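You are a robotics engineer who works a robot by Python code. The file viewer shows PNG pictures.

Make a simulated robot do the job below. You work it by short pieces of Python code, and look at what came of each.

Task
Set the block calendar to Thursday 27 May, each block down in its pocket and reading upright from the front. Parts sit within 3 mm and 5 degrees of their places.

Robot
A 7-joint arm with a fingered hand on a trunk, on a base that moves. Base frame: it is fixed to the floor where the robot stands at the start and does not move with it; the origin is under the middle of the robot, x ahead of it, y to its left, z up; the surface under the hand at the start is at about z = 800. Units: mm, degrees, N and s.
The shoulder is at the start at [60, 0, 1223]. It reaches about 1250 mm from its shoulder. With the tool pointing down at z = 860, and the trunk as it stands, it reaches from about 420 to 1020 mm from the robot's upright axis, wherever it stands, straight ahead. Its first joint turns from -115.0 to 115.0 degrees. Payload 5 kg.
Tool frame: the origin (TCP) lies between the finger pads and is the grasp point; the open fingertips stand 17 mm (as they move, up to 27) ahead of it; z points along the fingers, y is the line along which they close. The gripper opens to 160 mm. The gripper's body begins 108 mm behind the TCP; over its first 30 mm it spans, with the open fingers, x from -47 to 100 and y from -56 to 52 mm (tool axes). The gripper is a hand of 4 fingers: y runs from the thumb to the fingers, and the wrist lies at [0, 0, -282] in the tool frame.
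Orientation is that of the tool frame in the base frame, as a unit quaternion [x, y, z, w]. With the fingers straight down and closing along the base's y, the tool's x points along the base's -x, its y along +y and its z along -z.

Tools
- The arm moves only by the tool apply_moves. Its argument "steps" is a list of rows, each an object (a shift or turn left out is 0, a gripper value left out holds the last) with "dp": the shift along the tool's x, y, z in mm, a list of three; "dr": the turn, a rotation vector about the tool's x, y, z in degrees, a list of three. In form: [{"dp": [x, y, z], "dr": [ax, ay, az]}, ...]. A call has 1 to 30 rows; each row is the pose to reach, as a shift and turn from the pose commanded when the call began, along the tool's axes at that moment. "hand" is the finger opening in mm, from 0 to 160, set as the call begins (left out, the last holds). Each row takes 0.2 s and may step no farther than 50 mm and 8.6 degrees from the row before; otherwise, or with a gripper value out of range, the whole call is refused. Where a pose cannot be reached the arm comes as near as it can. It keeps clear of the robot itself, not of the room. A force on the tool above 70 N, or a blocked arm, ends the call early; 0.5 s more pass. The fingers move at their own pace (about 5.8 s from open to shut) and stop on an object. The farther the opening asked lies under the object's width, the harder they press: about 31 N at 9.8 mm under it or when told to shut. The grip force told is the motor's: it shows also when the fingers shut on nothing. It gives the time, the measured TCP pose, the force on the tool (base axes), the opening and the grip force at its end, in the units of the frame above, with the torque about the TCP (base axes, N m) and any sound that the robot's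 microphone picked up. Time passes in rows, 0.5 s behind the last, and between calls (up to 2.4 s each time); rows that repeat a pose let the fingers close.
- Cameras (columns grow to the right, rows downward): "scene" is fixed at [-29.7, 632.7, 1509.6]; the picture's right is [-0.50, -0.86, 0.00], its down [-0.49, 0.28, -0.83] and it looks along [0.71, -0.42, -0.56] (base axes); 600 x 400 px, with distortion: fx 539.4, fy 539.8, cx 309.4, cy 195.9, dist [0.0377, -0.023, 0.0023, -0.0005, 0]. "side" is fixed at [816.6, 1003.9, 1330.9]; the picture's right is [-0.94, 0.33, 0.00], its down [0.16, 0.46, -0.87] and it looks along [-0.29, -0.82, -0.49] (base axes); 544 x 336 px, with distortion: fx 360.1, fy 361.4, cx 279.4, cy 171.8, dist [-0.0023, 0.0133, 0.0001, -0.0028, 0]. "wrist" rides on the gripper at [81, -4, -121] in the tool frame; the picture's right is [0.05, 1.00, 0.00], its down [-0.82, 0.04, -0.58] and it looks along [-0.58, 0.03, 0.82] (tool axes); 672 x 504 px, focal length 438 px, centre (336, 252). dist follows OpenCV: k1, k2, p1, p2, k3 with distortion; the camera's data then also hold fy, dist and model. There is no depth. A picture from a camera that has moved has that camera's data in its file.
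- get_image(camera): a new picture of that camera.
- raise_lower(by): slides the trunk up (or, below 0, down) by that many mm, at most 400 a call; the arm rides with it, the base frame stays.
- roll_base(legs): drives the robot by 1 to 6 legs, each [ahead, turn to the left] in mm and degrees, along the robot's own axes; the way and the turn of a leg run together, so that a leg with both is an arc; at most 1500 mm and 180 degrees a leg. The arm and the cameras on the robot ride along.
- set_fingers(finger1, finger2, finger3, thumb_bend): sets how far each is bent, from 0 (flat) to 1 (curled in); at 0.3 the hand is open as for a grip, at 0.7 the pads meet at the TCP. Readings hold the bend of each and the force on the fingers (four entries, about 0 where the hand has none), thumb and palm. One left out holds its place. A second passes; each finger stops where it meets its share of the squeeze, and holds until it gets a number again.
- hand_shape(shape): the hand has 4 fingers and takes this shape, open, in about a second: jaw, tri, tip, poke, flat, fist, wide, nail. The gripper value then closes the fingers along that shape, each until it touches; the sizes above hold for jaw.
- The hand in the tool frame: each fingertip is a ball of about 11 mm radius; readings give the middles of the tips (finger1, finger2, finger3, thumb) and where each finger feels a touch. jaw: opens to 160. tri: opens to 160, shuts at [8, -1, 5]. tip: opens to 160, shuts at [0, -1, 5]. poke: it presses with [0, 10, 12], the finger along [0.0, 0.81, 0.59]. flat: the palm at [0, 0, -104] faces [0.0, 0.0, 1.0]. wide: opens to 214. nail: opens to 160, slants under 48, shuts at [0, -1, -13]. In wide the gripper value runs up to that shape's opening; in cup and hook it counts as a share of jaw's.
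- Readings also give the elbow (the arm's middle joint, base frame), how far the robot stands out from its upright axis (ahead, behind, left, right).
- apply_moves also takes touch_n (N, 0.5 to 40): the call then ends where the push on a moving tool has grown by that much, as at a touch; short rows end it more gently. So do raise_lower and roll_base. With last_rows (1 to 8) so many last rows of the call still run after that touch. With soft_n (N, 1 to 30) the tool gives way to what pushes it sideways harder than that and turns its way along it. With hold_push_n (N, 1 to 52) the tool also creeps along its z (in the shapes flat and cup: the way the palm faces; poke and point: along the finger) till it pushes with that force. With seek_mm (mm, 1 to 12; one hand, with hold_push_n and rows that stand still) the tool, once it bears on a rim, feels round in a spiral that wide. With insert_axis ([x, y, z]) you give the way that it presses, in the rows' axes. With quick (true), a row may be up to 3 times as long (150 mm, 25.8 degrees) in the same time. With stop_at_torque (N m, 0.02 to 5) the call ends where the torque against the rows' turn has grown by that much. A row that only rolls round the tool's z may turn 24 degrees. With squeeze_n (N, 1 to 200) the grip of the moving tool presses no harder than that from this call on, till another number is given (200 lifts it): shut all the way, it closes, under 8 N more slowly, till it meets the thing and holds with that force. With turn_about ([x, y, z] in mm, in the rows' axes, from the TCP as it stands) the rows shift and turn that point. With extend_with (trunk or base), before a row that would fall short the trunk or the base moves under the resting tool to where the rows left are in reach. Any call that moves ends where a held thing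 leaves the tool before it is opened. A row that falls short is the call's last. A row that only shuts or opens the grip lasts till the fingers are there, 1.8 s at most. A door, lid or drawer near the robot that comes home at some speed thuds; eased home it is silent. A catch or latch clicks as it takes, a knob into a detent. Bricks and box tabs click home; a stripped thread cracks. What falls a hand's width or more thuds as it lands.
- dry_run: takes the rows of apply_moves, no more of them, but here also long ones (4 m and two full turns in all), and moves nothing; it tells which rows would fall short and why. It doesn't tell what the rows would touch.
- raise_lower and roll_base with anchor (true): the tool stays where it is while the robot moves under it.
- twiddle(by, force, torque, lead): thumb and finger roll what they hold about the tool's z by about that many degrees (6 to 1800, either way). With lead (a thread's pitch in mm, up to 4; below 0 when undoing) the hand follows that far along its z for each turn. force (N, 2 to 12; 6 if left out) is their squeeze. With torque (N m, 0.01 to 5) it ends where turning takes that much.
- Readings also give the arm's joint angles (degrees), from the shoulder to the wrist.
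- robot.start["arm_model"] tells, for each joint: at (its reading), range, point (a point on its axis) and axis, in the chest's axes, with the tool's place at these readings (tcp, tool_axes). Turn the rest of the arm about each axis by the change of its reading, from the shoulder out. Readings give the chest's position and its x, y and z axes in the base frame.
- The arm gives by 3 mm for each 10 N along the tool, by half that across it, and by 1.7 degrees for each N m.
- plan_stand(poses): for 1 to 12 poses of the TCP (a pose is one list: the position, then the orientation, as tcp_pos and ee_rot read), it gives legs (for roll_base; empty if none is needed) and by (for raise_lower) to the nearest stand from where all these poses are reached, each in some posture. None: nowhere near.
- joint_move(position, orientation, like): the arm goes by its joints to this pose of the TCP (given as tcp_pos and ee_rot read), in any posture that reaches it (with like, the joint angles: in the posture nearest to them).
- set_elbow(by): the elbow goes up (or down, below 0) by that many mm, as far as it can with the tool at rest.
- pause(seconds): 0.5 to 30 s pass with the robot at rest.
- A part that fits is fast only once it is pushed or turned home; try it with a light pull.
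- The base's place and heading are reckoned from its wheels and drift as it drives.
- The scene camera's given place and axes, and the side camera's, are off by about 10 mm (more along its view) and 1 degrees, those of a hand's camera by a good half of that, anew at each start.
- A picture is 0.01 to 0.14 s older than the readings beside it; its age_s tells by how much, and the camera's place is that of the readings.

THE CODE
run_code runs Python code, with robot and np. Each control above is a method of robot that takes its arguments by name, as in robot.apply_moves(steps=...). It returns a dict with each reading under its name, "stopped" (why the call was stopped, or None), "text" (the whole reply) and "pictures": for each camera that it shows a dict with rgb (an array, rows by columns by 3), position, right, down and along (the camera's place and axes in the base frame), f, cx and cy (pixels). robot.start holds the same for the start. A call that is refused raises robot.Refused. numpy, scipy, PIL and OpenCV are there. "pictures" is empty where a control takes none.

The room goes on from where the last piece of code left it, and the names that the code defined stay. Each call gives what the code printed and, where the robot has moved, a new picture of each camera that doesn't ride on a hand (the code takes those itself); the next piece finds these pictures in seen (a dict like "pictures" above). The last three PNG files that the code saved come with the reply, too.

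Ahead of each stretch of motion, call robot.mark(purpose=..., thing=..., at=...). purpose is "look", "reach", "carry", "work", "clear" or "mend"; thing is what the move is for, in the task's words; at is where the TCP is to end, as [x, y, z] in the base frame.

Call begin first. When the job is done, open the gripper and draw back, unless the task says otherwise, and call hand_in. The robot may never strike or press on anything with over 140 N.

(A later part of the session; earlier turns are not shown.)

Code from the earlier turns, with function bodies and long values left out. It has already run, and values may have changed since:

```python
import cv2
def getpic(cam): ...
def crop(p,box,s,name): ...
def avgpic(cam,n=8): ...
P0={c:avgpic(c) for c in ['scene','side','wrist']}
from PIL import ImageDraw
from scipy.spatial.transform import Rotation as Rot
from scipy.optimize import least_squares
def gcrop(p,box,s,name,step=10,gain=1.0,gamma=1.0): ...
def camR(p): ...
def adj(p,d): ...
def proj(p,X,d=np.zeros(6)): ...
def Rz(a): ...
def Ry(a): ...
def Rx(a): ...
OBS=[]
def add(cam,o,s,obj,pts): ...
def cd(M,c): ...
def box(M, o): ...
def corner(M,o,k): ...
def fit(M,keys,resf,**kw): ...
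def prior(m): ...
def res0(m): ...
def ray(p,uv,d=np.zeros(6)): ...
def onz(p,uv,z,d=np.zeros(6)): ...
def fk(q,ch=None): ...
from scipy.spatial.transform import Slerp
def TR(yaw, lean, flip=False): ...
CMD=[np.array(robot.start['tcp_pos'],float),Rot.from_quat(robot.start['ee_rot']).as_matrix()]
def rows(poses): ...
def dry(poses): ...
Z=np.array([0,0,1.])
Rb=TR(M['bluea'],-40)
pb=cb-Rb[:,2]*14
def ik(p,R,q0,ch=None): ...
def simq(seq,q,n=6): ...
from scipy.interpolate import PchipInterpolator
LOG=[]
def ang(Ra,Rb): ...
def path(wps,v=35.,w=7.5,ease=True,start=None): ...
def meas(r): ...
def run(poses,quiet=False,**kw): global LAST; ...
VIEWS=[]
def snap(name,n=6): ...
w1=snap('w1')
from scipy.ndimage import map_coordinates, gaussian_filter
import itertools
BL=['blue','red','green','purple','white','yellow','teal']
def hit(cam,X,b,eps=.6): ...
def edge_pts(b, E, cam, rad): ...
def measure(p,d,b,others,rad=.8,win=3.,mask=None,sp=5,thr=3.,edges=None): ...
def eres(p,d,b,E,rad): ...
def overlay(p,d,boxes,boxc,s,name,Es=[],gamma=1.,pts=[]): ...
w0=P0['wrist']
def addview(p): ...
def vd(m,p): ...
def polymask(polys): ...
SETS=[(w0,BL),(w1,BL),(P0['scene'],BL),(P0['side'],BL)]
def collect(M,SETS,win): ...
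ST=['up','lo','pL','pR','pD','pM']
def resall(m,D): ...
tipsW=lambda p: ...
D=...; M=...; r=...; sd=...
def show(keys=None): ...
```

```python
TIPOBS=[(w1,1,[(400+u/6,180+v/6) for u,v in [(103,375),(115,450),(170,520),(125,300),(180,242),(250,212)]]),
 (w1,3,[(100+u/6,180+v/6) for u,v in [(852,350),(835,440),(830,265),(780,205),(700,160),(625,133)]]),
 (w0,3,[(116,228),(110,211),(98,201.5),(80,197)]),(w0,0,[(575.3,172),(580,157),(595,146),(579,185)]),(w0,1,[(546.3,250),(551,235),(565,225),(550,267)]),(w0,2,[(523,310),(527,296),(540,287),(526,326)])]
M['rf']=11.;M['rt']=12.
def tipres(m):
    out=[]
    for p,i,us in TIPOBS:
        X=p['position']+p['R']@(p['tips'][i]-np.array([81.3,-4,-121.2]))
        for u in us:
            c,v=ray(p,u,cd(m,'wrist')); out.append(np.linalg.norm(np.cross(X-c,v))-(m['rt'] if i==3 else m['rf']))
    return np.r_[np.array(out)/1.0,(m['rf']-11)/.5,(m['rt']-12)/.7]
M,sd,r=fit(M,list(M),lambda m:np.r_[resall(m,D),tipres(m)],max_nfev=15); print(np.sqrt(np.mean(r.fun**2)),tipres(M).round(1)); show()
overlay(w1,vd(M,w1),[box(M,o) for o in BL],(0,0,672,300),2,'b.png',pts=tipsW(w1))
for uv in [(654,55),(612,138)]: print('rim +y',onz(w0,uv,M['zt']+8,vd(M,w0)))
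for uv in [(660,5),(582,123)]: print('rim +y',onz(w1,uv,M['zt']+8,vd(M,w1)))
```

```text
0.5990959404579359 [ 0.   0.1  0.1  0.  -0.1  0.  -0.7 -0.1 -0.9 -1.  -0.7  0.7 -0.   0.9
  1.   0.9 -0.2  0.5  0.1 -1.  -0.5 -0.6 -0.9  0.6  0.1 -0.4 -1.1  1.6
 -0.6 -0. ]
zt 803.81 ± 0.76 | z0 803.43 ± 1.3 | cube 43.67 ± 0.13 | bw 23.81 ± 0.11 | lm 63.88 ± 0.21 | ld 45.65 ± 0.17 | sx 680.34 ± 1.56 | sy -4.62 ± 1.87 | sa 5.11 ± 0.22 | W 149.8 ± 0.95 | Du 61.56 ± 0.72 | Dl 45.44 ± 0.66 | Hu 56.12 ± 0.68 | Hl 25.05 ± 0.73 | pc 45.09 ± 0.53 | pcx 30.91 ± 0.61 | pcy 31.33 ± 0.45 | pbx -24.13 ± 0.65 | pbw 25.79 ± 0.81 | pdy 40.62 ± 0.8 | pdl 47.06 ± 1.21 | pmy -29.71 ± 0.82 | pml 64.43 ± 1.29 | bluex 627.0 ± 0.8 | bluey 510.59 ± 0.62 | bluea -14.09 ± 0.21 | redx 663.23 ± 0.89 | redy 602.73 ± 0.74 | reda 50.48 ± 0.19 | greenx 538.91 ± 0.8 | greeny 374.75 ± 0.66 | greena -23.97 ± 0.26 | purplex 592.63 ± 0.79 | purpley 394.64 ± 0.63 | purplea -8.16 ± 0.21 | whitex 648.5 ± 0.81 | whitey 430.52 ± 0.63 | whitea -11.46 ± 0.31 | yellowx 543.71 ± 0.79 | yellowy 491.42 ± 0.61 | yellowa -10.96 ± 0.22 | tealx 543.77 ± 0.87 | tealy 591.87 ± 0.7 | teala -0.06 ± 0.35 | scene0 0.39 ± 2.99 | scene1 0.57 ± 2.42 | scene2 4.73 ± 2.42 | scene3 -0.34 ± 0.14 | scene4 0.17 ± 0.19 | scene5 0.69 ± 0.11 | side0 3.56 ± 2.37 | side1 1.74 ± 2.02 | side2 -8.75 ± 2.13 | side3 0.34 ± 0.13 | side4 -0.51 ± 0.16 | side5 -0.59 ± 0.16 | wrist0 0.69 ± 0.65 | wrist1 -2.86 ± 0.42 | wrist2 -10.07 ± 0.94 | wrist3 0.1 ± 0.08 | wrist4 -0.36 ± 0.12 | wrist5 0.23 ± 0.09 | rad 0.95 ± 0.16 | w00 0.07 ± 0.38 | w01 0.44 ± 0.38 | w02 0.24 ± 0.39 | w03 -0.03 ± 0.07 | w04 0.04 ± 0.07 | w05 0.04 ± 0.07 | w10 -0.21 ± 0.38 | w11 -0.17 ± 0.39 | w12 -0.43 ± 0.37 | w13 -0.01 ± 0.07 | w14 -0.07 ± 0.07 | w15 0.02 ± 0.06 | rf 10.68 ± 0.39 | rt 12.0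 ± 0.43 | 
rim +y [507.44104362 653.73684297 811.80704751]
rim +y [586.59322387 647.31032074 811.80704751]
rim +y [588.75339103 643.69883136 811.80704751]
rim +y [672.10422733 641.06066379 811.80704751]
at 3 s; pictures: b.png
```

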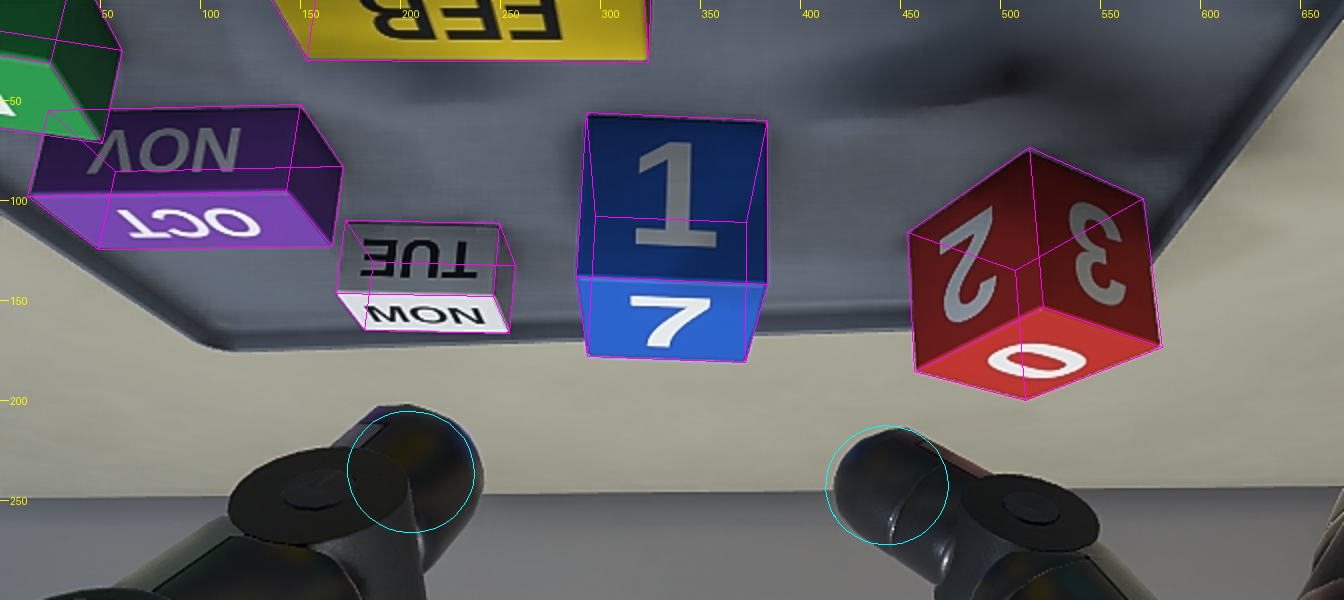

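```python
PIN=np.array([0,-1.7,5.7])
cb=box(M,'blue')[0]; Rb=TR(M['bluea'],-37); pb=cb+2.5*Z-Rb@PIN
robot.mark(purpose='reach',thing='blue number cube (7)',at=pb.round(1).tolist())
r=run(path([(pb-Rb[:,2]*35,Rb),(pb,Rb)],v=25),quiet=True); print(r['wrist_force'],r['finger forces'])
r=run([(pb,Rb)],hand=30,squeeze_n=15)
w2=snap('w2'); addview(w2)
overlay(w2,vd(M,w2),[box(M,o) for o in ['blue','red','white','purple']],(0,0,672,504),2,'a.png')
```

```text
rows 6 stopped None err [-0.4 -1.3 -0.1] [-0.07 -0.37  0.03]
[0.3, 0.5, 0.3] [0.0, 0.1, 0.1, 0.1, 0.1, 0.1]
rows 1 stopped None err [0.7 0.9 1.9] [ 0.35 -0.53  0.18]
time_s: 6.6
tcp_pos: [624.8, 514.0, 834.6]
ee_rot: [0.116, 0.94, -0.035, 0.319]
wrist_force: [-0.1, 1.0, 1.3]
mean force: [0.09, 0.17, 0.37]
moment: [0.28, -0.12, 0.06]
grip_width: 38.9
finger_force: 14.7
shape: tip
bend: [0.12, 0.61, 0.12, 0.6]
finger forces: [0.1, 13.6, 2.7, 0.1, 13.6, 0.0]
fingertips: [[29.6, 110.6, -3.3], [0.1, 29.1, 5.7], [-29.5, 112.3, -4.7], [-0.1, -33.2, 3.8]]
touch: [-, [0.2, 21.0, 5.8], [-24.5, 113.3, 1.7], [0.3, -23.5, 3.9]]
joint angles: [-64.9, 58.6, -14.4, 97.1, -63.1, 26.1, 40.6]
elbow: [259.9, 400.6, 1446.3]
joints allow a turn about the tool's z of: [230.0, -220.0]
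trunk travel left (down, up): [-578.0, 412.0]
robot x, y, heading: [-3.9, -1.6, 0.1]
stands out: [688.0, 310.0, 644.0, 350.0]
chest position: [0.2, 0.3, 1223.8]
chest axes: [[1.0, 0.0001, -0.0001], [-0.0001, 1.0, -0.0004], [0.0001, 0.0004, 1.0]]
at 7 s; pictures: scene, side, a.png
```

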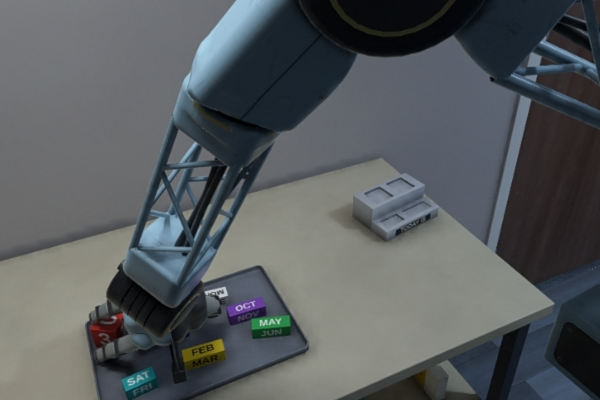

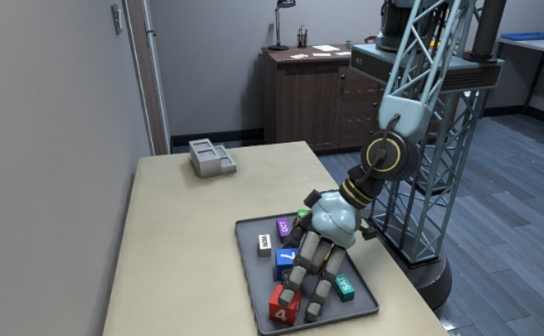

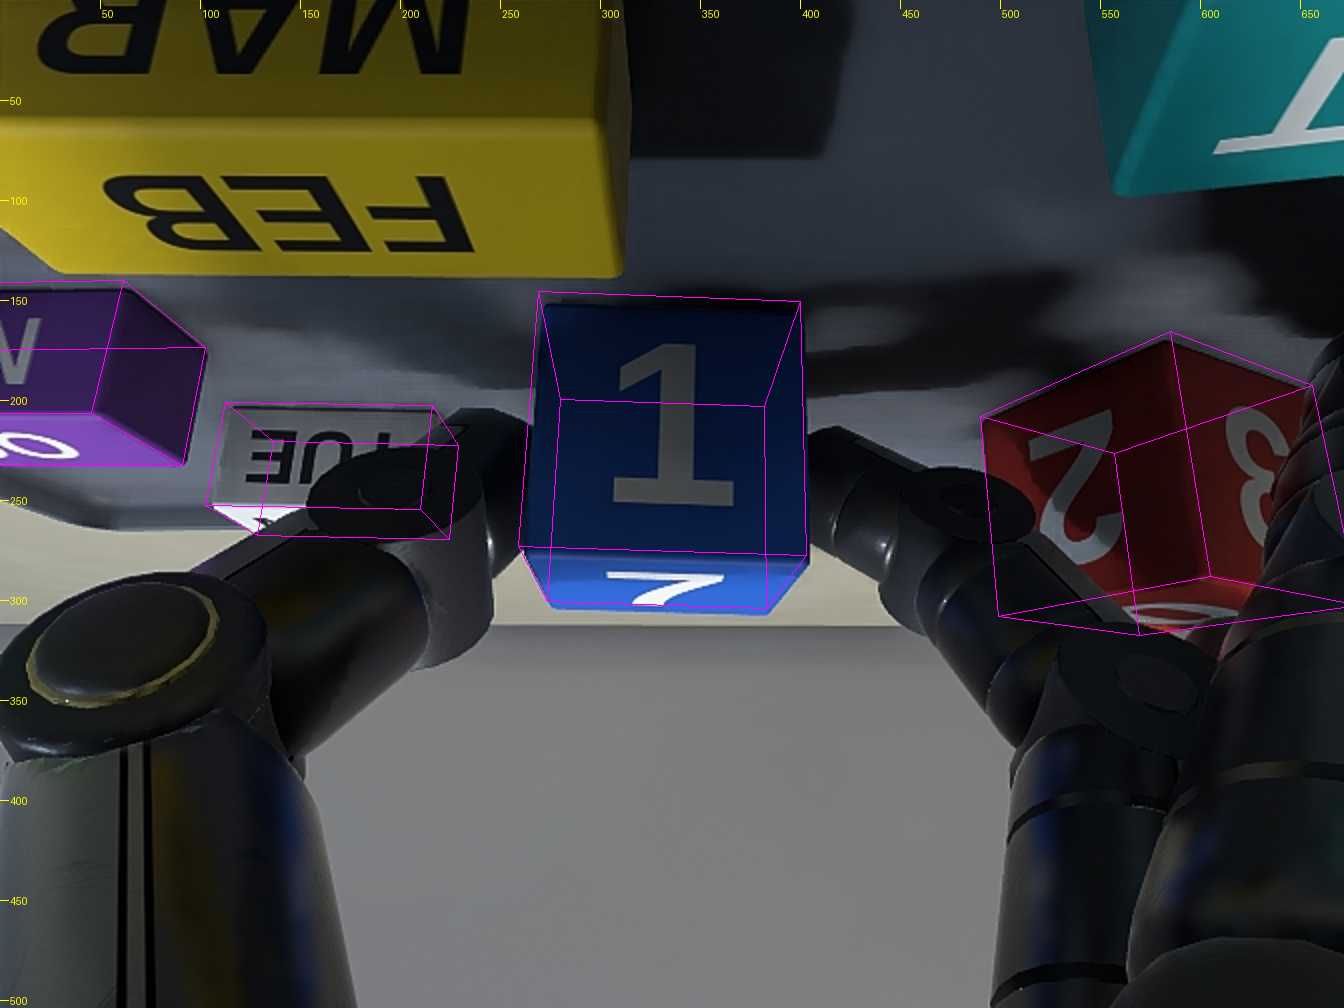

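```python
Rp=TR(M['sa'],-53,True)
gb=Rb.T@(cb-pb)   # cube centre in the tool
rim=M['z0']+M['Hu']
cR=box(M,'pR')[0].copy(); cR[2]=rim-5+22
pp=cR-Rp@gb
pre=pp+45*Z
wps=[(pb+55*Z,Rb)]
for s,zz in [(.25,955),(.5,975),(.75,965),(1,pre[2])]:
    R=TR(M['bluea']*(1-s)+M['sa']*s,-37-16*s)@Rz(180*s)
    e={.25:.17,.5:.5,.75:.83,1:1}[s]
    q=pb*(1-e)+pre*e; q[2]=zz; wps.append((q,R))
ps=path(wps,v=40,w=8.3); print(len(ps)); dry(ps)
robot.mark(purpose='carry',thing='blue number cube (7)',at=pp.round(1).tolist())
r=run(ps)
w3=snap('w3'); addview(w3)
overlay(w3,vd(M,w3),[box(M,o) for o in ST],(0,0,672,504),2,'a.png')
```

```text
24
every row is in reach
fingertips at the last pose, as now bent (base frame): [[732.0, -146.0, 951.0], [714.0, -65.0, 921.0], [695.0, -151.0, 904.0], [707.0, -3.0, 922.0]]
rows 24 stopped stopped in row 17: the held thing left the tool; the commanded pose is now the measured one err [-24.4 139.5  44.6] [-45.13   2.94  32.07]
time_s: 10.4
tcp_pos: [682.6, 104.1, 969.6]
ee_rot: [0.799, 0.444, 0.352, 0.2]
wrist_force: [-0.7, 0.4, 0.0]
moment: [-0.04, -0.02, -0.04]
grip_width: 28.8
finger_force: 0.1
shape: tip
bend: [0.02, 0.63, 0.02, 0.63]
finger forces: [0.0, 0.0, 0.0, 0.0, 0.0, 0.0]
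fingertips: [[29.9, 123.0, -12.9], [0.3, 25.4, 5.8], [-30.0, 124.1, -14.4], [-0.2, -27.2, 4.2]]
joint angles: [-69.1, 63.2, -64.3, 136.9, -28.4, -46.1, 107.5]
elbow: [256.2, 409.5, 1431.0]
joints allow a turn about the tool's z of: [240.0, -100.0]
trunk travel left (down, up): [-578.0, 412.0]
robot x, y, heading: [-4.0, -1.6, 0.1]
stands out: [770.0, 310.0, 508.0, 350.0]
chest position: [-1.1, 0.8, 1221.3]
chest axes: [[1.0, 0.0003, 0.0002], [-0.0003, 1.0, -0.0007], [-0.0002, 0.0007, 1.0]]
heard: thud
stopped in row 17: the held thing left the tool; the commanded pose is now the measured one
at 11 s; pictures: scene, side, a.png
```

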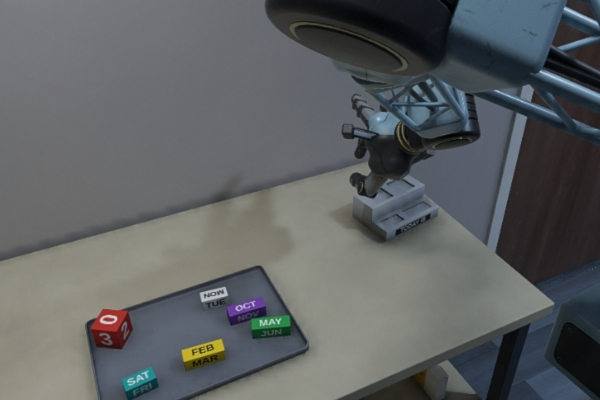

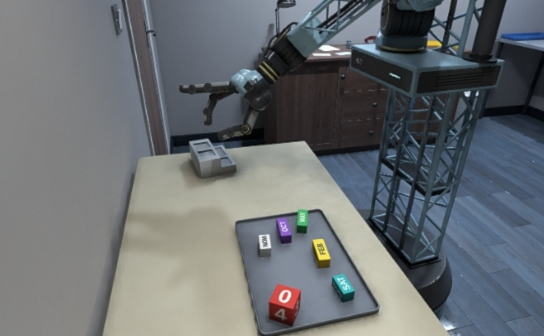

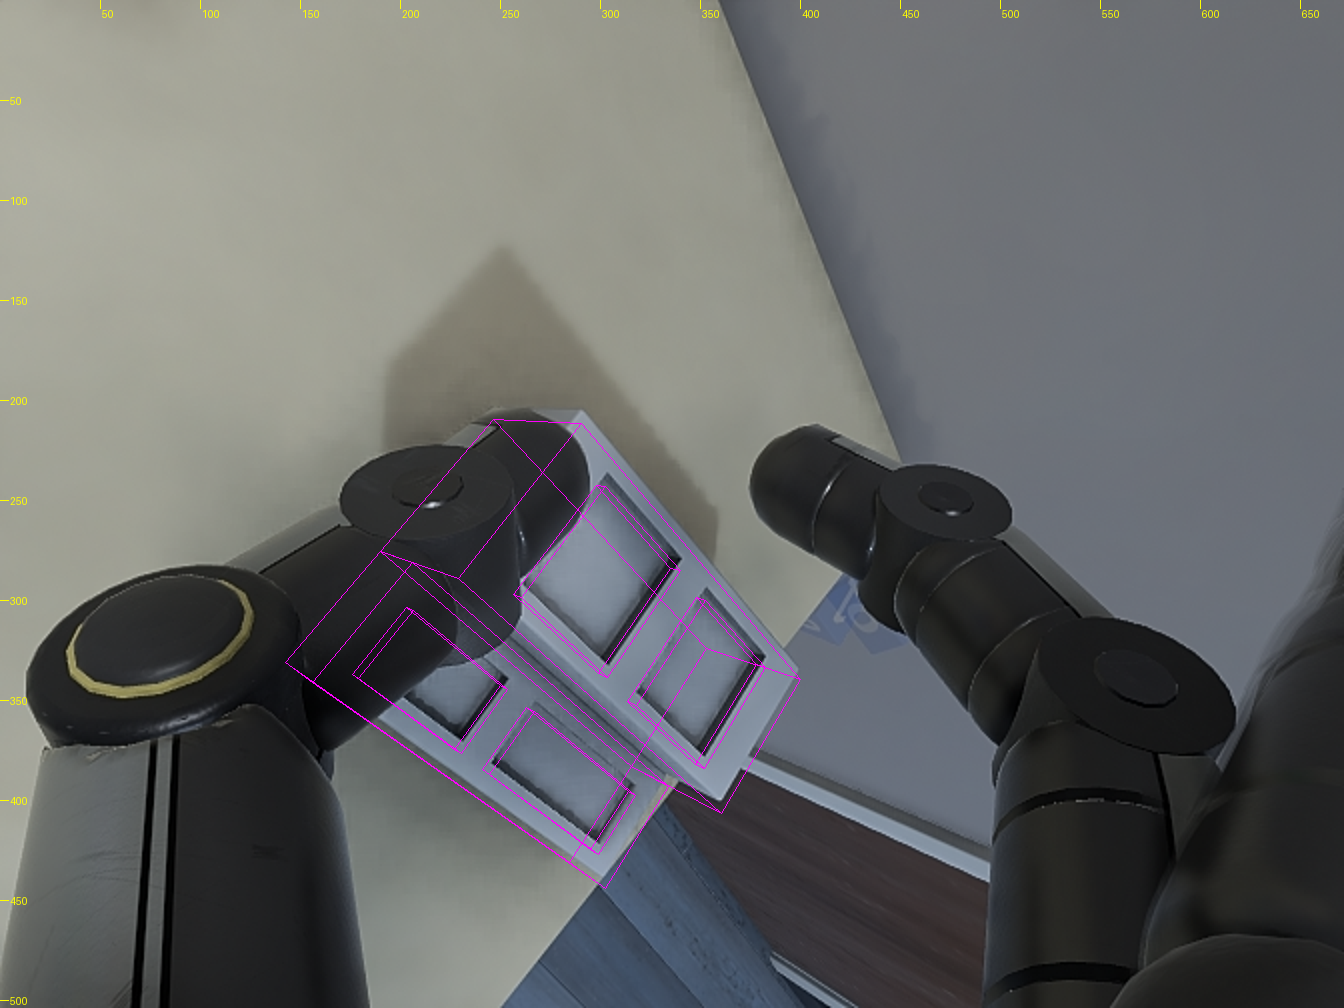

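```python
w3g=w3
w3=snap('w3')
S1={c:avgpic(c) for c in ['scene','side']}
gcrop(w3,(0,0,672,504),2,'a.png',step=50)
gcrop(S1['scene'],(0,0,600,400),2.3,'b.png',step=50,gamma=.7)
gcrop(S1['side'],(0,0,544,336),2.5,'c.png',step=50,gamma=.7)
```

```text
at 12 s; pictures: a.png, b.png, c.png
```

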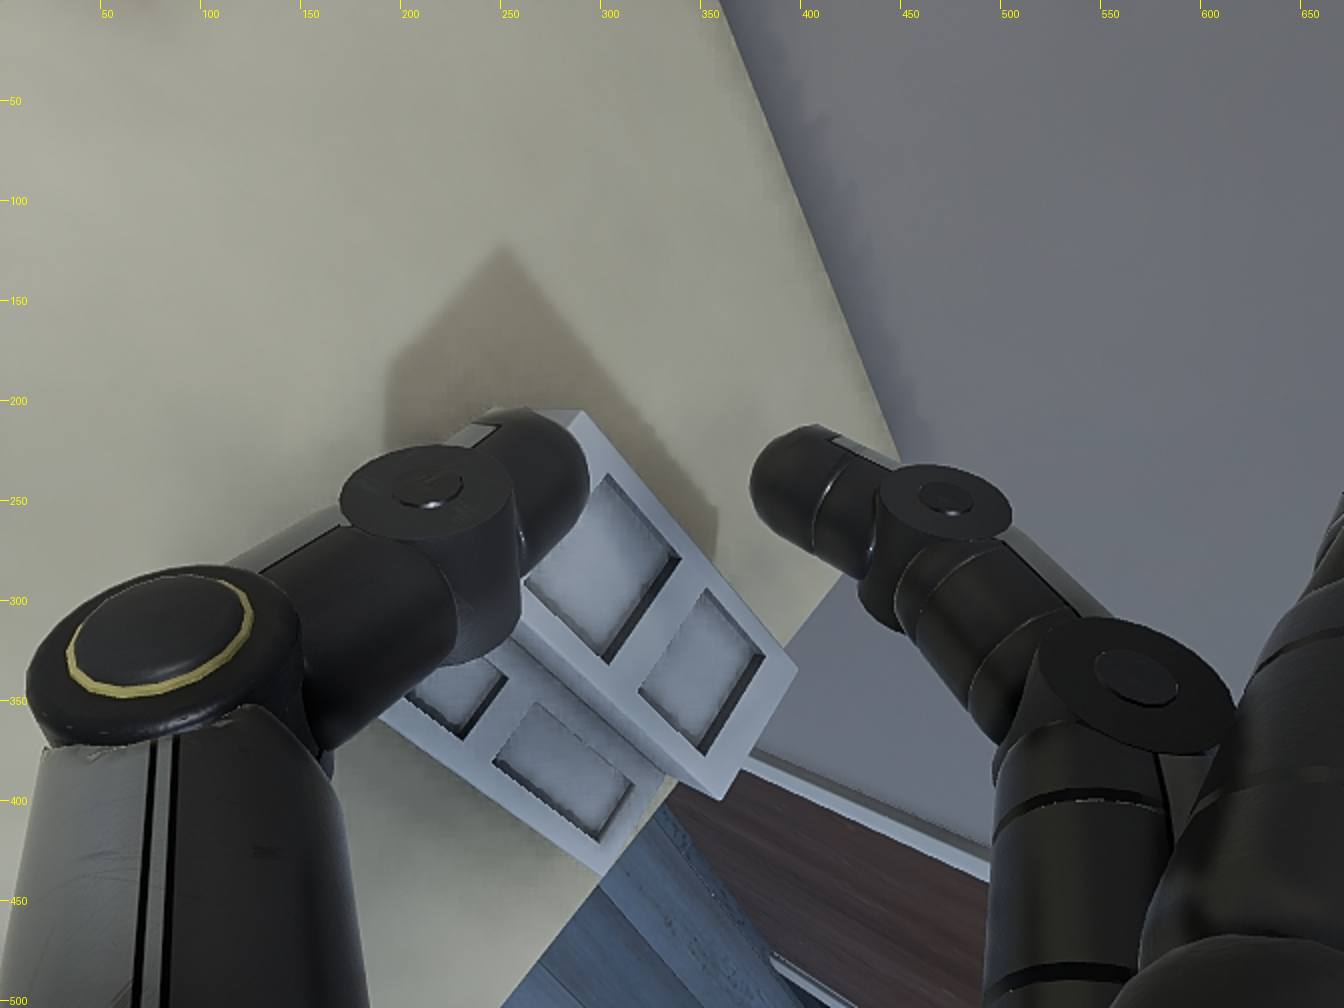

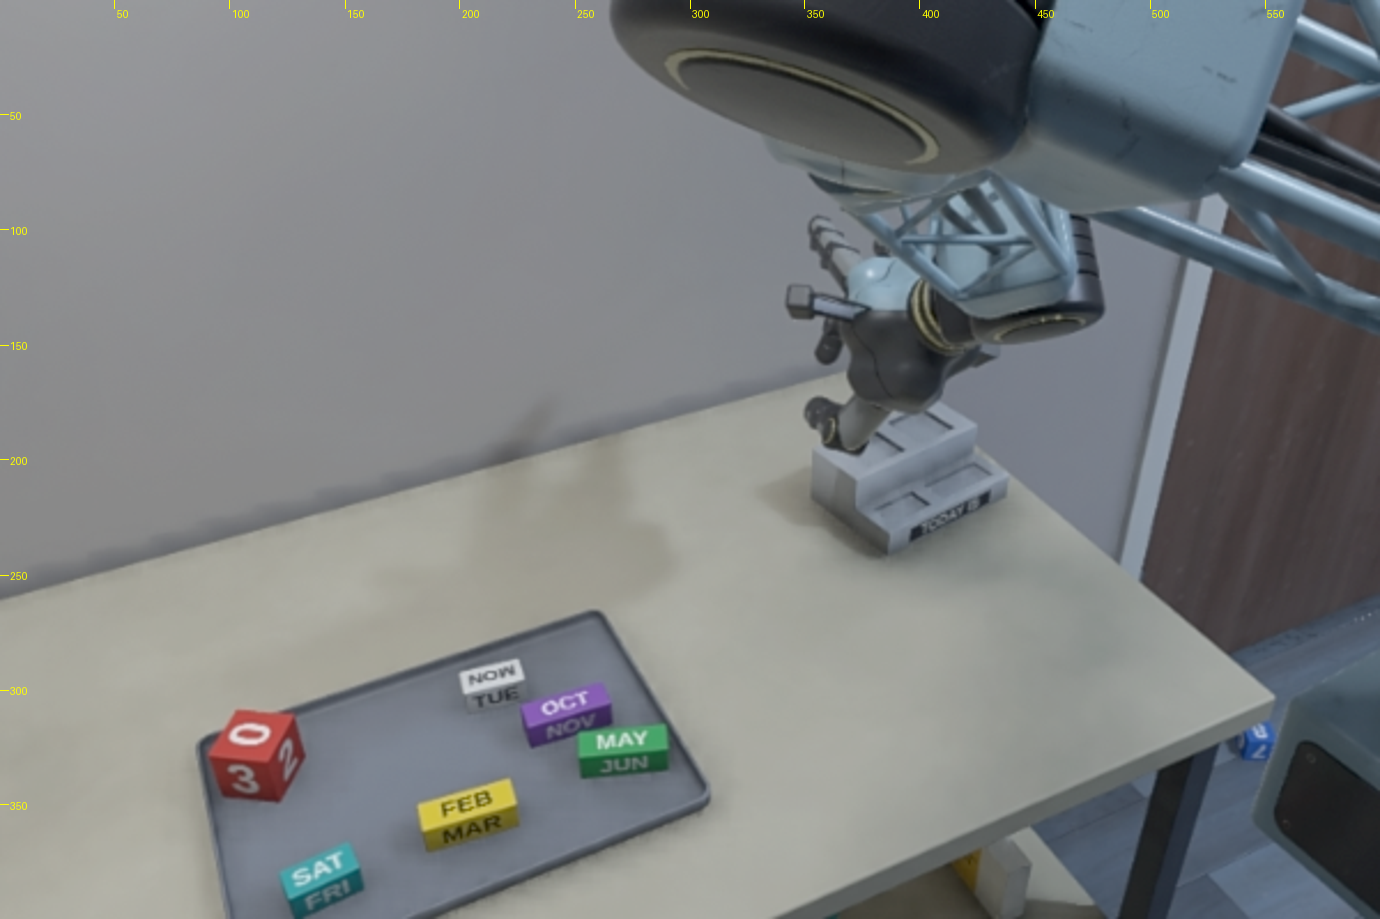

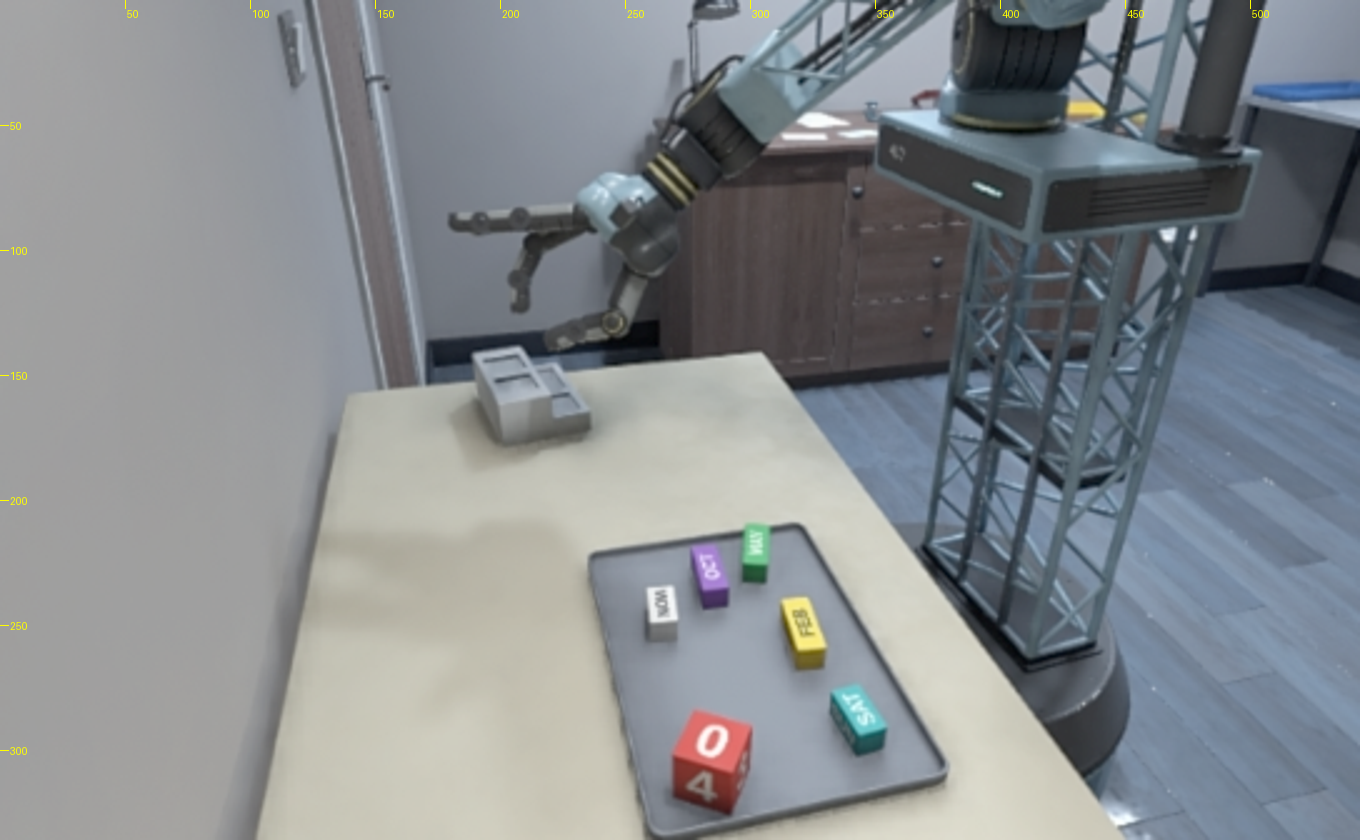

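```python
S1={c:avgpic(c,16) for c in ['scene','side']}
gcrop(S1['scene'],(525,300,570,345),22,'a.png',step=5)
gcrop(S1['scene'],(380,200,600,400),5,'b.png',gamma=.6)
ds,dd=cd(M,'scene'),cd(M,'side')
print('cube',onz(S1['scene'],(546,322),22,ds))
print('table corner near right',onz(S1['scene'],(554,303),802,ds),onz(S1['side'],(305,140.5),802,dd),'far right',onz(P0['scene'],(381,157),802,ds),onz(S1['side'],(138,157.5),802,dd))
print('table near edge',onz(S1['scene'],(335,399),802,ds),onz(S1['side'],(448,335),802,dd),'far edge',onz(S1['scene'],(1,260),802,ds))
print('door bottom',onz(S1['scene'],(535,284),0,ds),onz(S1['scene'],(598,259),0,ds))
print('cabinet bottom',onz(S1['side'],(320,156),0,dd),onz(S1['side'],(378,150),0,dd),onz(S1['side'],(445,143),0,dd),'wall',onz(S1['side'],(175,146),0,dd),onz(S1['side'],(490,115),0,dd))
```

```text
cube [ 704.70637073 -776.31360339   22.        ]
table corner near right [342.83491116 -85.22886468 802.        ] [342.0098546  -86.09712617 802.        ] far right [ 908.48032704 -131.91545184  802.        ] [ 911.28083214 -130.2151393   802.        ]
table near edge [379.02317142 351.88132573 802.        ] [416.46183698 729.47361816 802.        ] far edge [979.44076024 741.66164911 802.        ]
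door bottom [ 869.4146856  -921.24379489    0.        ] [  837.85848537 -1262.0054443      0.        ]
cabinet bottom [ -372.11686431 -1414.06563746     0.        ] [ -896.41983167 -1363.1519541      0.        ] [-1553.10417235 -1300.55204079     0.        ] wall [  751.05498475 -1988.86175543     0.        ] [-2531.85099526 -1743.12022051     0.        ]
at 12 s; pictures: a.png, b.png
```

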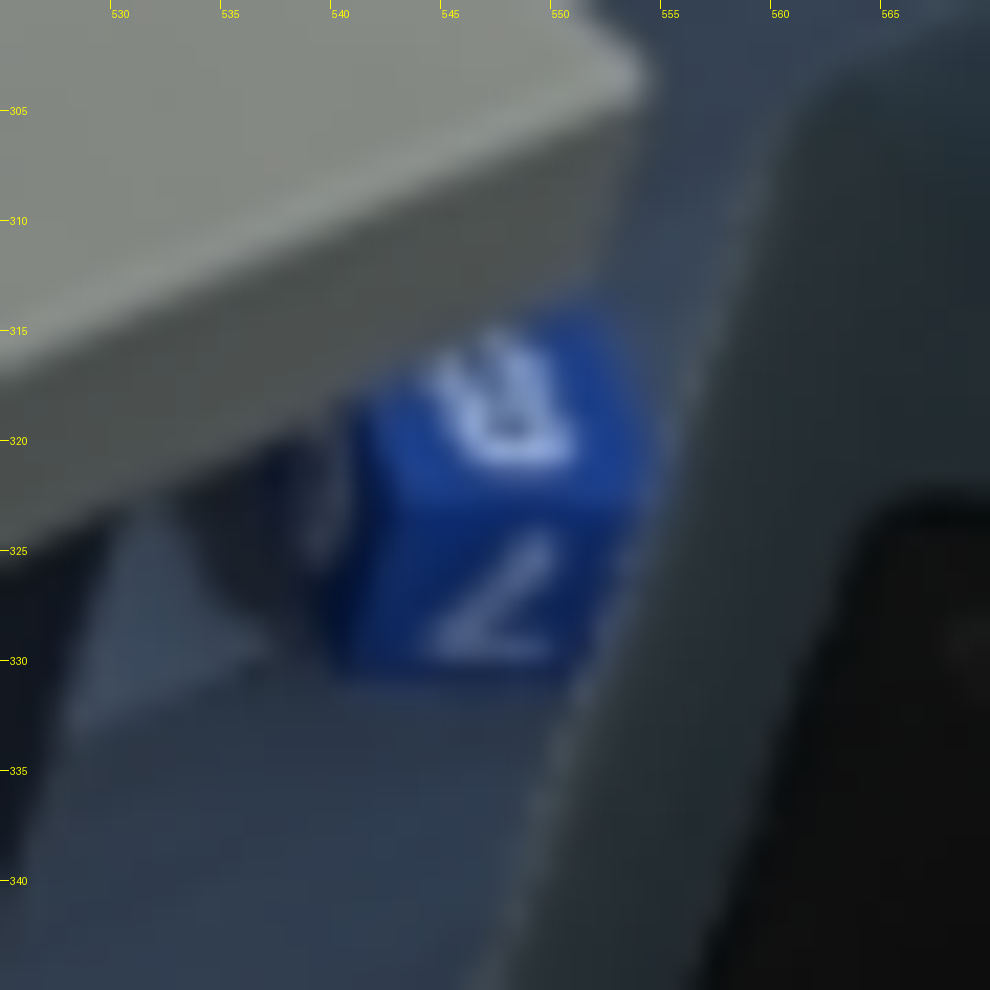

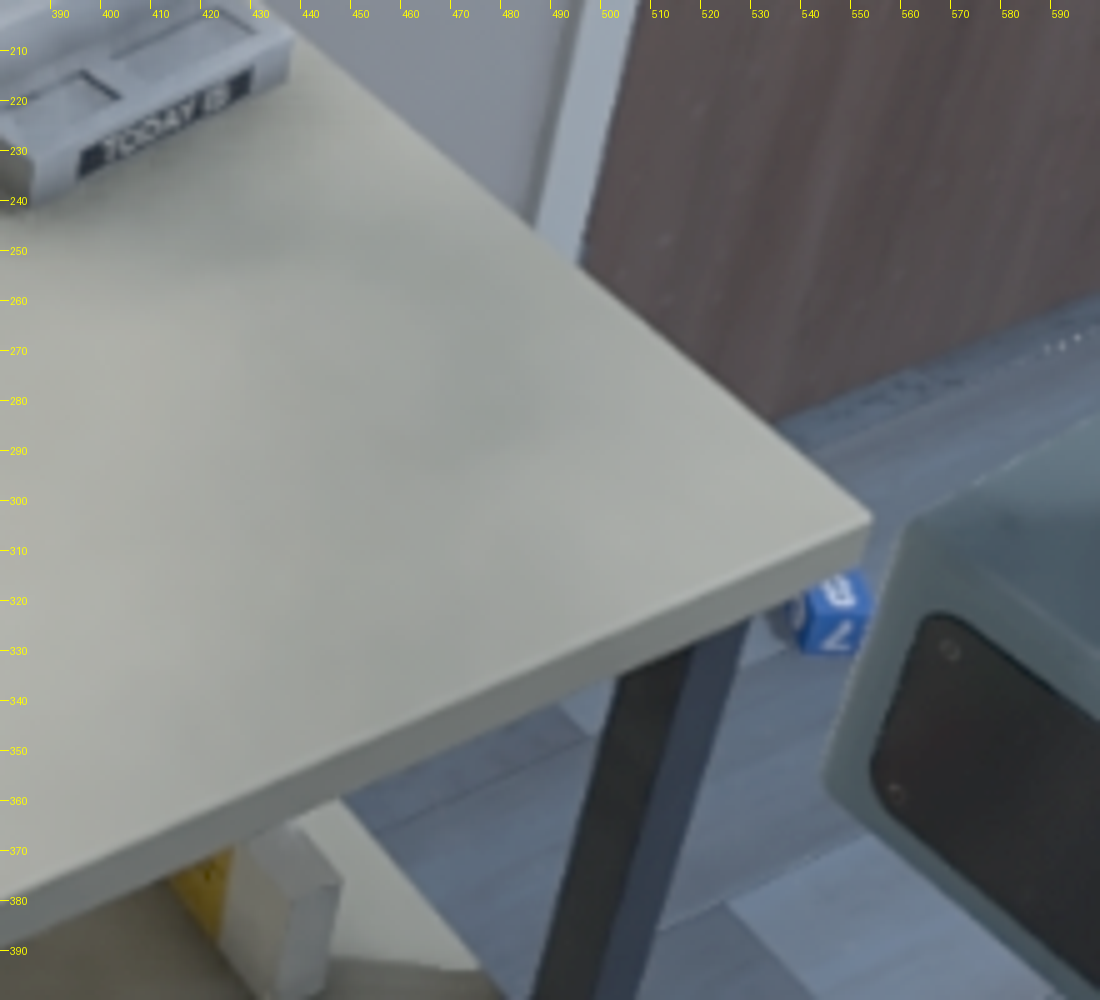

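```python
def shift(a,b,bx):
    f=lambda p:cv2.cvtColor(p['rgb'],cv2.COLOR_RGB2GRAY)[bx[1]:bx[3],bx[0]:bx[2]].astype(np.float32)
    W=np.eye(2,3,dtype=np.float32); c,W=cv2.findTransformECC(f(a),f(b),W,cv2.MOTION_TRANSLATION); return round(c,3),W[:,2].round(2)
print('stand',shift(P0['side'],S1['side'],(185,142,240,180)),shift(P0['scene'],S1['scene'],(350,200,440,243)))
print('red',shift(P0['scene'],S1['scene'],(86,305,136,353)),'teal',shift(P0['scene'],S1['scene'],(118,364,162,399)),'yellow',shift(P0['scene'],S1['scene'],(178,345,230,375)))
gcrop(w3,(190,195,410,445),5,'a.png',gamma=.8)
```

```text
stand (0.957, array([-0.01, -0.23], dtype=float32)) (0.941, array([0.56, 0.21], dtype=float32))
red (0.982, array([ 0.67, -0.26], dtype=float32)) teal (0.998, array([-0.01,  0.07], dtype=float32)) yellow (0.998, array([-0.02, -0.03], dtype=float32))
at 12 s; pictures: a.png
```

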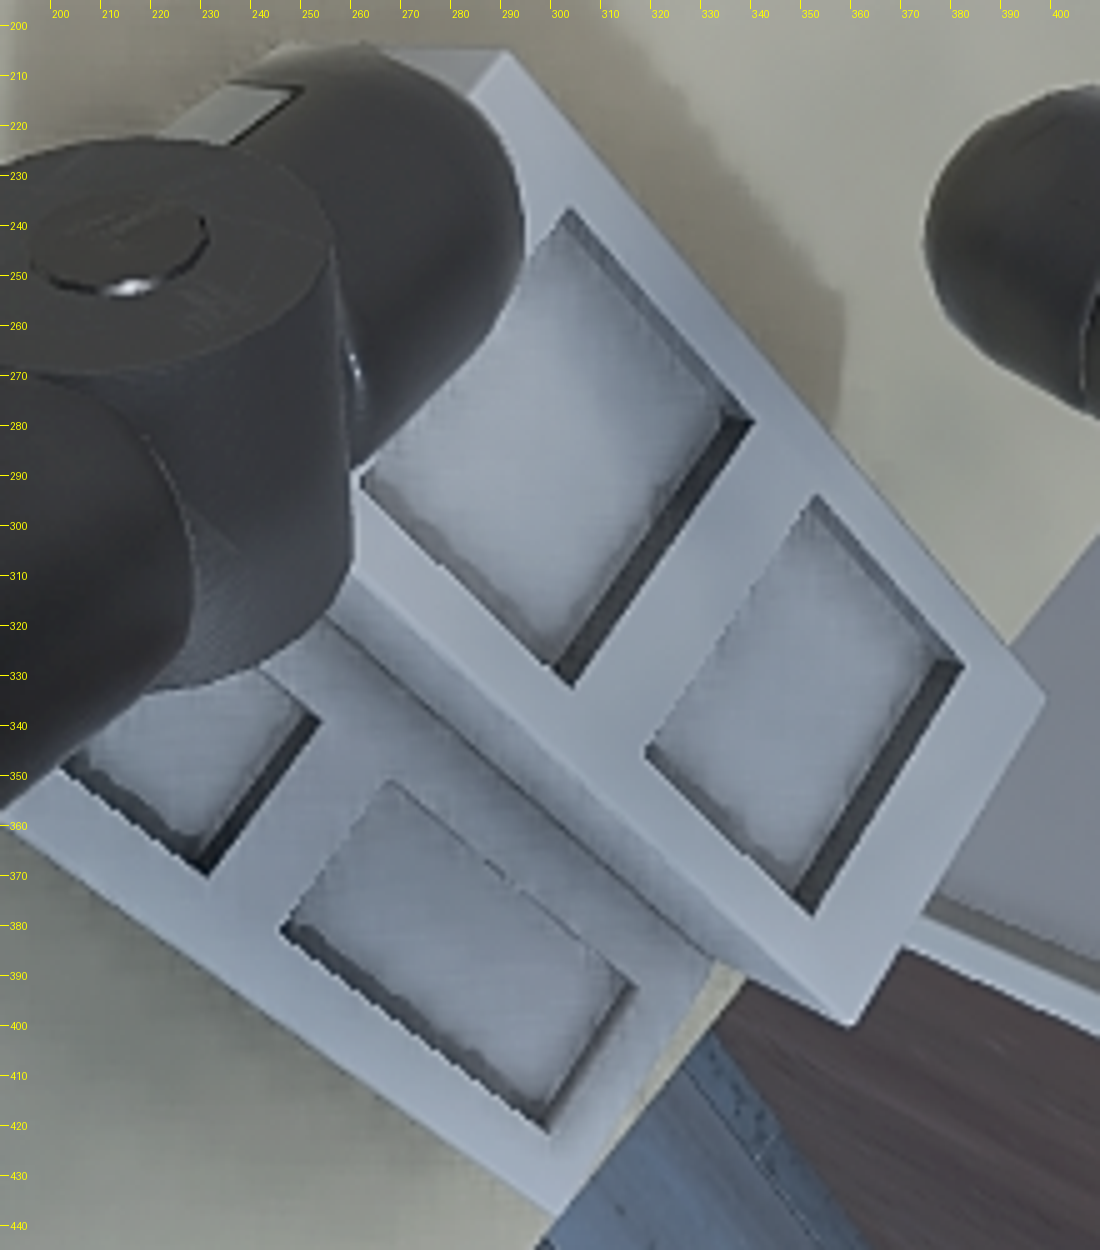

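```python
addview(w3); M['pdep']=5.
WOBS=[]
def addw(p,o,s,obj,pts):
    for k,(u,v) in pts.items(): WOBS.append((p,obj,k,np.array([o[0]+u/s,o[1]+v/s])))
addw(w3,(190,195),5,'up',{'++t':(507,49),'+-t':(1048,697),'--t':(852,1028)})
addw(w3,(190,195),5,'lo',{'--t':(562,1217),'+-t':(714,960)})
addw(w3,(190,195),5,'pL',{'++t':(570,207),'+-t':(756,421),'--t':(573,689),'-+t':(358,481),'+-b':(722,415)})
addw(w3,(190,195),5,'pR',{'++t':(817,493),'+-t':(966,666),'--t':(812,916),'-+t':(644,752),'+-b':(933,657)})
addw(w3,(190,195),5,'pD',{'+-t':(323,719),'--t':(207,878)})
addw(w3,(190,195),5,'pM',{'++t':(390,779),'+-t':(638,987),'--t':(548,1135),'-+t':(277,932)})
def wres(m):
    ps={p['name'] for p,_,_,_ in WOBS}-{p['name'] for p,_ in SETS}
    return np.concatenate([(proj(p,corner(m,o,k),vd(m,p))[0]-uv)/.5 for p,o,k,uv in WOBS]+[cd(m,n)/[.5,.5,.5,.1,.1,.1] for n in sorted(ps)])
M,sd,r=fit(M,list(M),lambda m:np.r_[resall(m,D),tipres(m),wres(m)],max_nfev=15); print(np.sqrt(np.mean(r.fun**2)),wres(M).round(1)); show()
CAMT=np.array([81.3,-4,-121.2]); CAMR=(w0['R'].T@camR(w0)+w1['R'].T@camR(w1))/2; U,_,Vt=np.linalg.svd(CAMR); CAMR=U@Vt
def toolpose(p):
    R=camR(p)@CAMR.T; return p['position']-R@CAMT,R
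def fitbox(p,b,wins=(6,3,2),mask=None,d=None,sp=5,edges=None,pr=(6,6,6,6,6,6)):
    d=cd(M,'wrist') if d is None else d
    mk=lambda x:(b[0]+x[:3],Rot.from_rotvec(np.radians(x[3:])).as_matrix()@b[1],b[2]); x=np.zeros(6)
    for w in wins:
        E=measure(p,d,mk(x),[],M['rad'],w,mask,sp=sp,thr=1.,edges=edges)
        r=least_squares(lambda x:np.r_[eres(p,d,mk(x),E,M['rad'])/.5,x/np.array(pr)],x,loss='cauchy',f_scale=max(1.4,w/2)); x=r.x
    print(' fit n',len(E),'med',np.median(abs(r.fun)).round(2),'sd',np.sqrt(np.diag(np.linalg.inv(r.jac.T@r.jac))).round(2))
    return mk(x),E
def eul(R): return Rot.from_matrix(R).as_euler('ZYX',degrees=True).round(2)
bb,E=fitbox(w2,box(M,'blue'),(8,4,2)); t,R=toolpose(w2); print(bb[0],eul(bb[1]),'in tool',R.T@(bb[0]-t),t,w2['tcp'])
overlay(w2,cd(M,'wrist'),[bb],(180,120,480,340),4,'a.png',[E],gamma=.5)
```

```text
code5:82: RuntimeWarning: invalid value encountered in sqrt
  return m,dict(zip(keys,np.sqrt(np.diag(cov)))),r
0.6048116211226018 [ 0.8  0.8  0.5 -0.   0.2  0.9 -0.7 -0.3  2.   0.6 -0.2 -0.2 -0.7 -0.
 -0.6 -0.9  0.   1.   0.3 -0.5 -0.3 -0.1 -0.4 -0.3 -0.  -0.2 -0.6  0.9
  0.1 -0.7 -0.2  0.3 -0.4  0.2 -0.2 -1.   0.5  0.2 -0.5 -0.6  0.6  0.2
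 -0.2  0.8 -0.1 -0.5  0.1 -0.3]
zt 804.12 ± 0.73 | z0 803.89 ± 1.11 | cube 43.62 ± 0.12 | bw 23.78 ± 0.1 | lm 63.79 ± 0.19 | ld 45.6 ± 0.16 | sx 683.02 ± 0.87 | sy -2.51 ± 1.01 | sa 5.15 ± 0.14 | W 148.87 ± 0.66 | Du 61.31 ± 0.41 | Dl 45.38 ± 0.39 | Hu 56.02 ± 0.63 | Hl 24.63 ± 0.66 | pc 45.21 ± 0.25 | pcx 31.09 ± 0.3 | pcy 31.1 ± 0.19 | pbx -24.1 ± 0.3 | pbw 25.59 ± 0.28 | pdy 39.87 ± 0.57 | pdl 47.11 ± 1.0 | pmy -30.54 ± 0.36 | pml 63.75 ± 0.52 | bluex 627.54 ± 0.76 | bluey 510.93 ± 0.57 | bluea -13.87 ± 0.19 | redx 663.41 ± 0.88 | redy 603.15 ± 0.71 | reda 50.71 ± 0.16 | greenx 540.03 ± 0.67 | greeny 374.9 ± 0.52 | greena -23.77 ± 0.24 | purplex 593.64 ± 0.68 | purpley 394.96 ± 0.51 | purplea -7.96 ± 0.19 | whitex 649.35 ± 0.73 | whitey 431.01 ± 0.53 | whitea -11.24 ± 0.3 | yellowx 544.37 ± 0.73 | yellowy 491.44 ± 0.55 | yellowa -10.74 ± 0.19 | tealx 544.06 ± 0.83 | tealy 591.79 ± 0.68 | teala 0.16 ± 0.34 | scene0 3.98 ± 2.51 | scene1 0.68 ± 2.35 | scene2 7.15 ± 1.89 | scene3 -0.3 ± 0.13 | scene4 -0.14 ± 0.14 | scene5 0.6 ± 0.09 | side0 4.92 ± 2.17 | side1 1.18 ± 1.97 | side2 -9.0 ± 1.97 | side3 0.29 ± 0.12 | side4 -0.69 ± 0.13 | side5 -0.73 ± 0.14 | wrist0 0.16 ± 0.54 | wrist1 -2.66 ± 0.4 | wrist2 -9.53 ± 0.85 | wrist3 0.06 ± 0.08 | wrist4 -0.18 ± 0.1 | wrist5 0.11 ± 0.08 | rad 0.93 ± 0.16 | w00 0.03 ± 0.37 | w01 0.58 ± 0.37 | w02 0.39 ± 0.37 | w03 -0.07 ± 0.06 | w04 0.02 ± 0.06 | w05 -0.01 ± 0.06 | w10 -0.03 ± 0.37 | w11 -0.12 ± 0.38 | w12 -0.45 ± 0.36 | w13 0.01 ± 0.07 | w14 -0.03 ± 0.06 | w15 0.08 ± 0.06 | rf 10.72 ± 0.38 | rt 11.86 ± 0.4 | w20 -7232.04 ± nan | w21 79454.42 ± 0.0 | w22 -48232.75 ± 0.0 | w23 -19951.44 ± nan | w24 -2642.1 ± 0.0 | w25 -24306.71 ± 0.0 | w30 -0.12 ± 0.47 | w31 0.38 ± 0.47 | w32 -0.03 ± 0.48 | w33 -0.05 ± 0.09 | w34 0.01 ± 0.09 | w35 -0.03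 ± 0.09 | pdep 6.86 ± 0.43 | 
 fit n 74 med 0.3 sd [0.17 0.07 0.05 0.15 0.1  0.22]
[627.74934293 511.13414229 827.37450241] [-14.01  -0.27  -0.  ] in tool [ 1.58152618 -1.36926674  6.04546084] [625.72066005 512.99527915 833.14895725] [624.8 514.  834.6]
at 12 s; pictures: a.png
```

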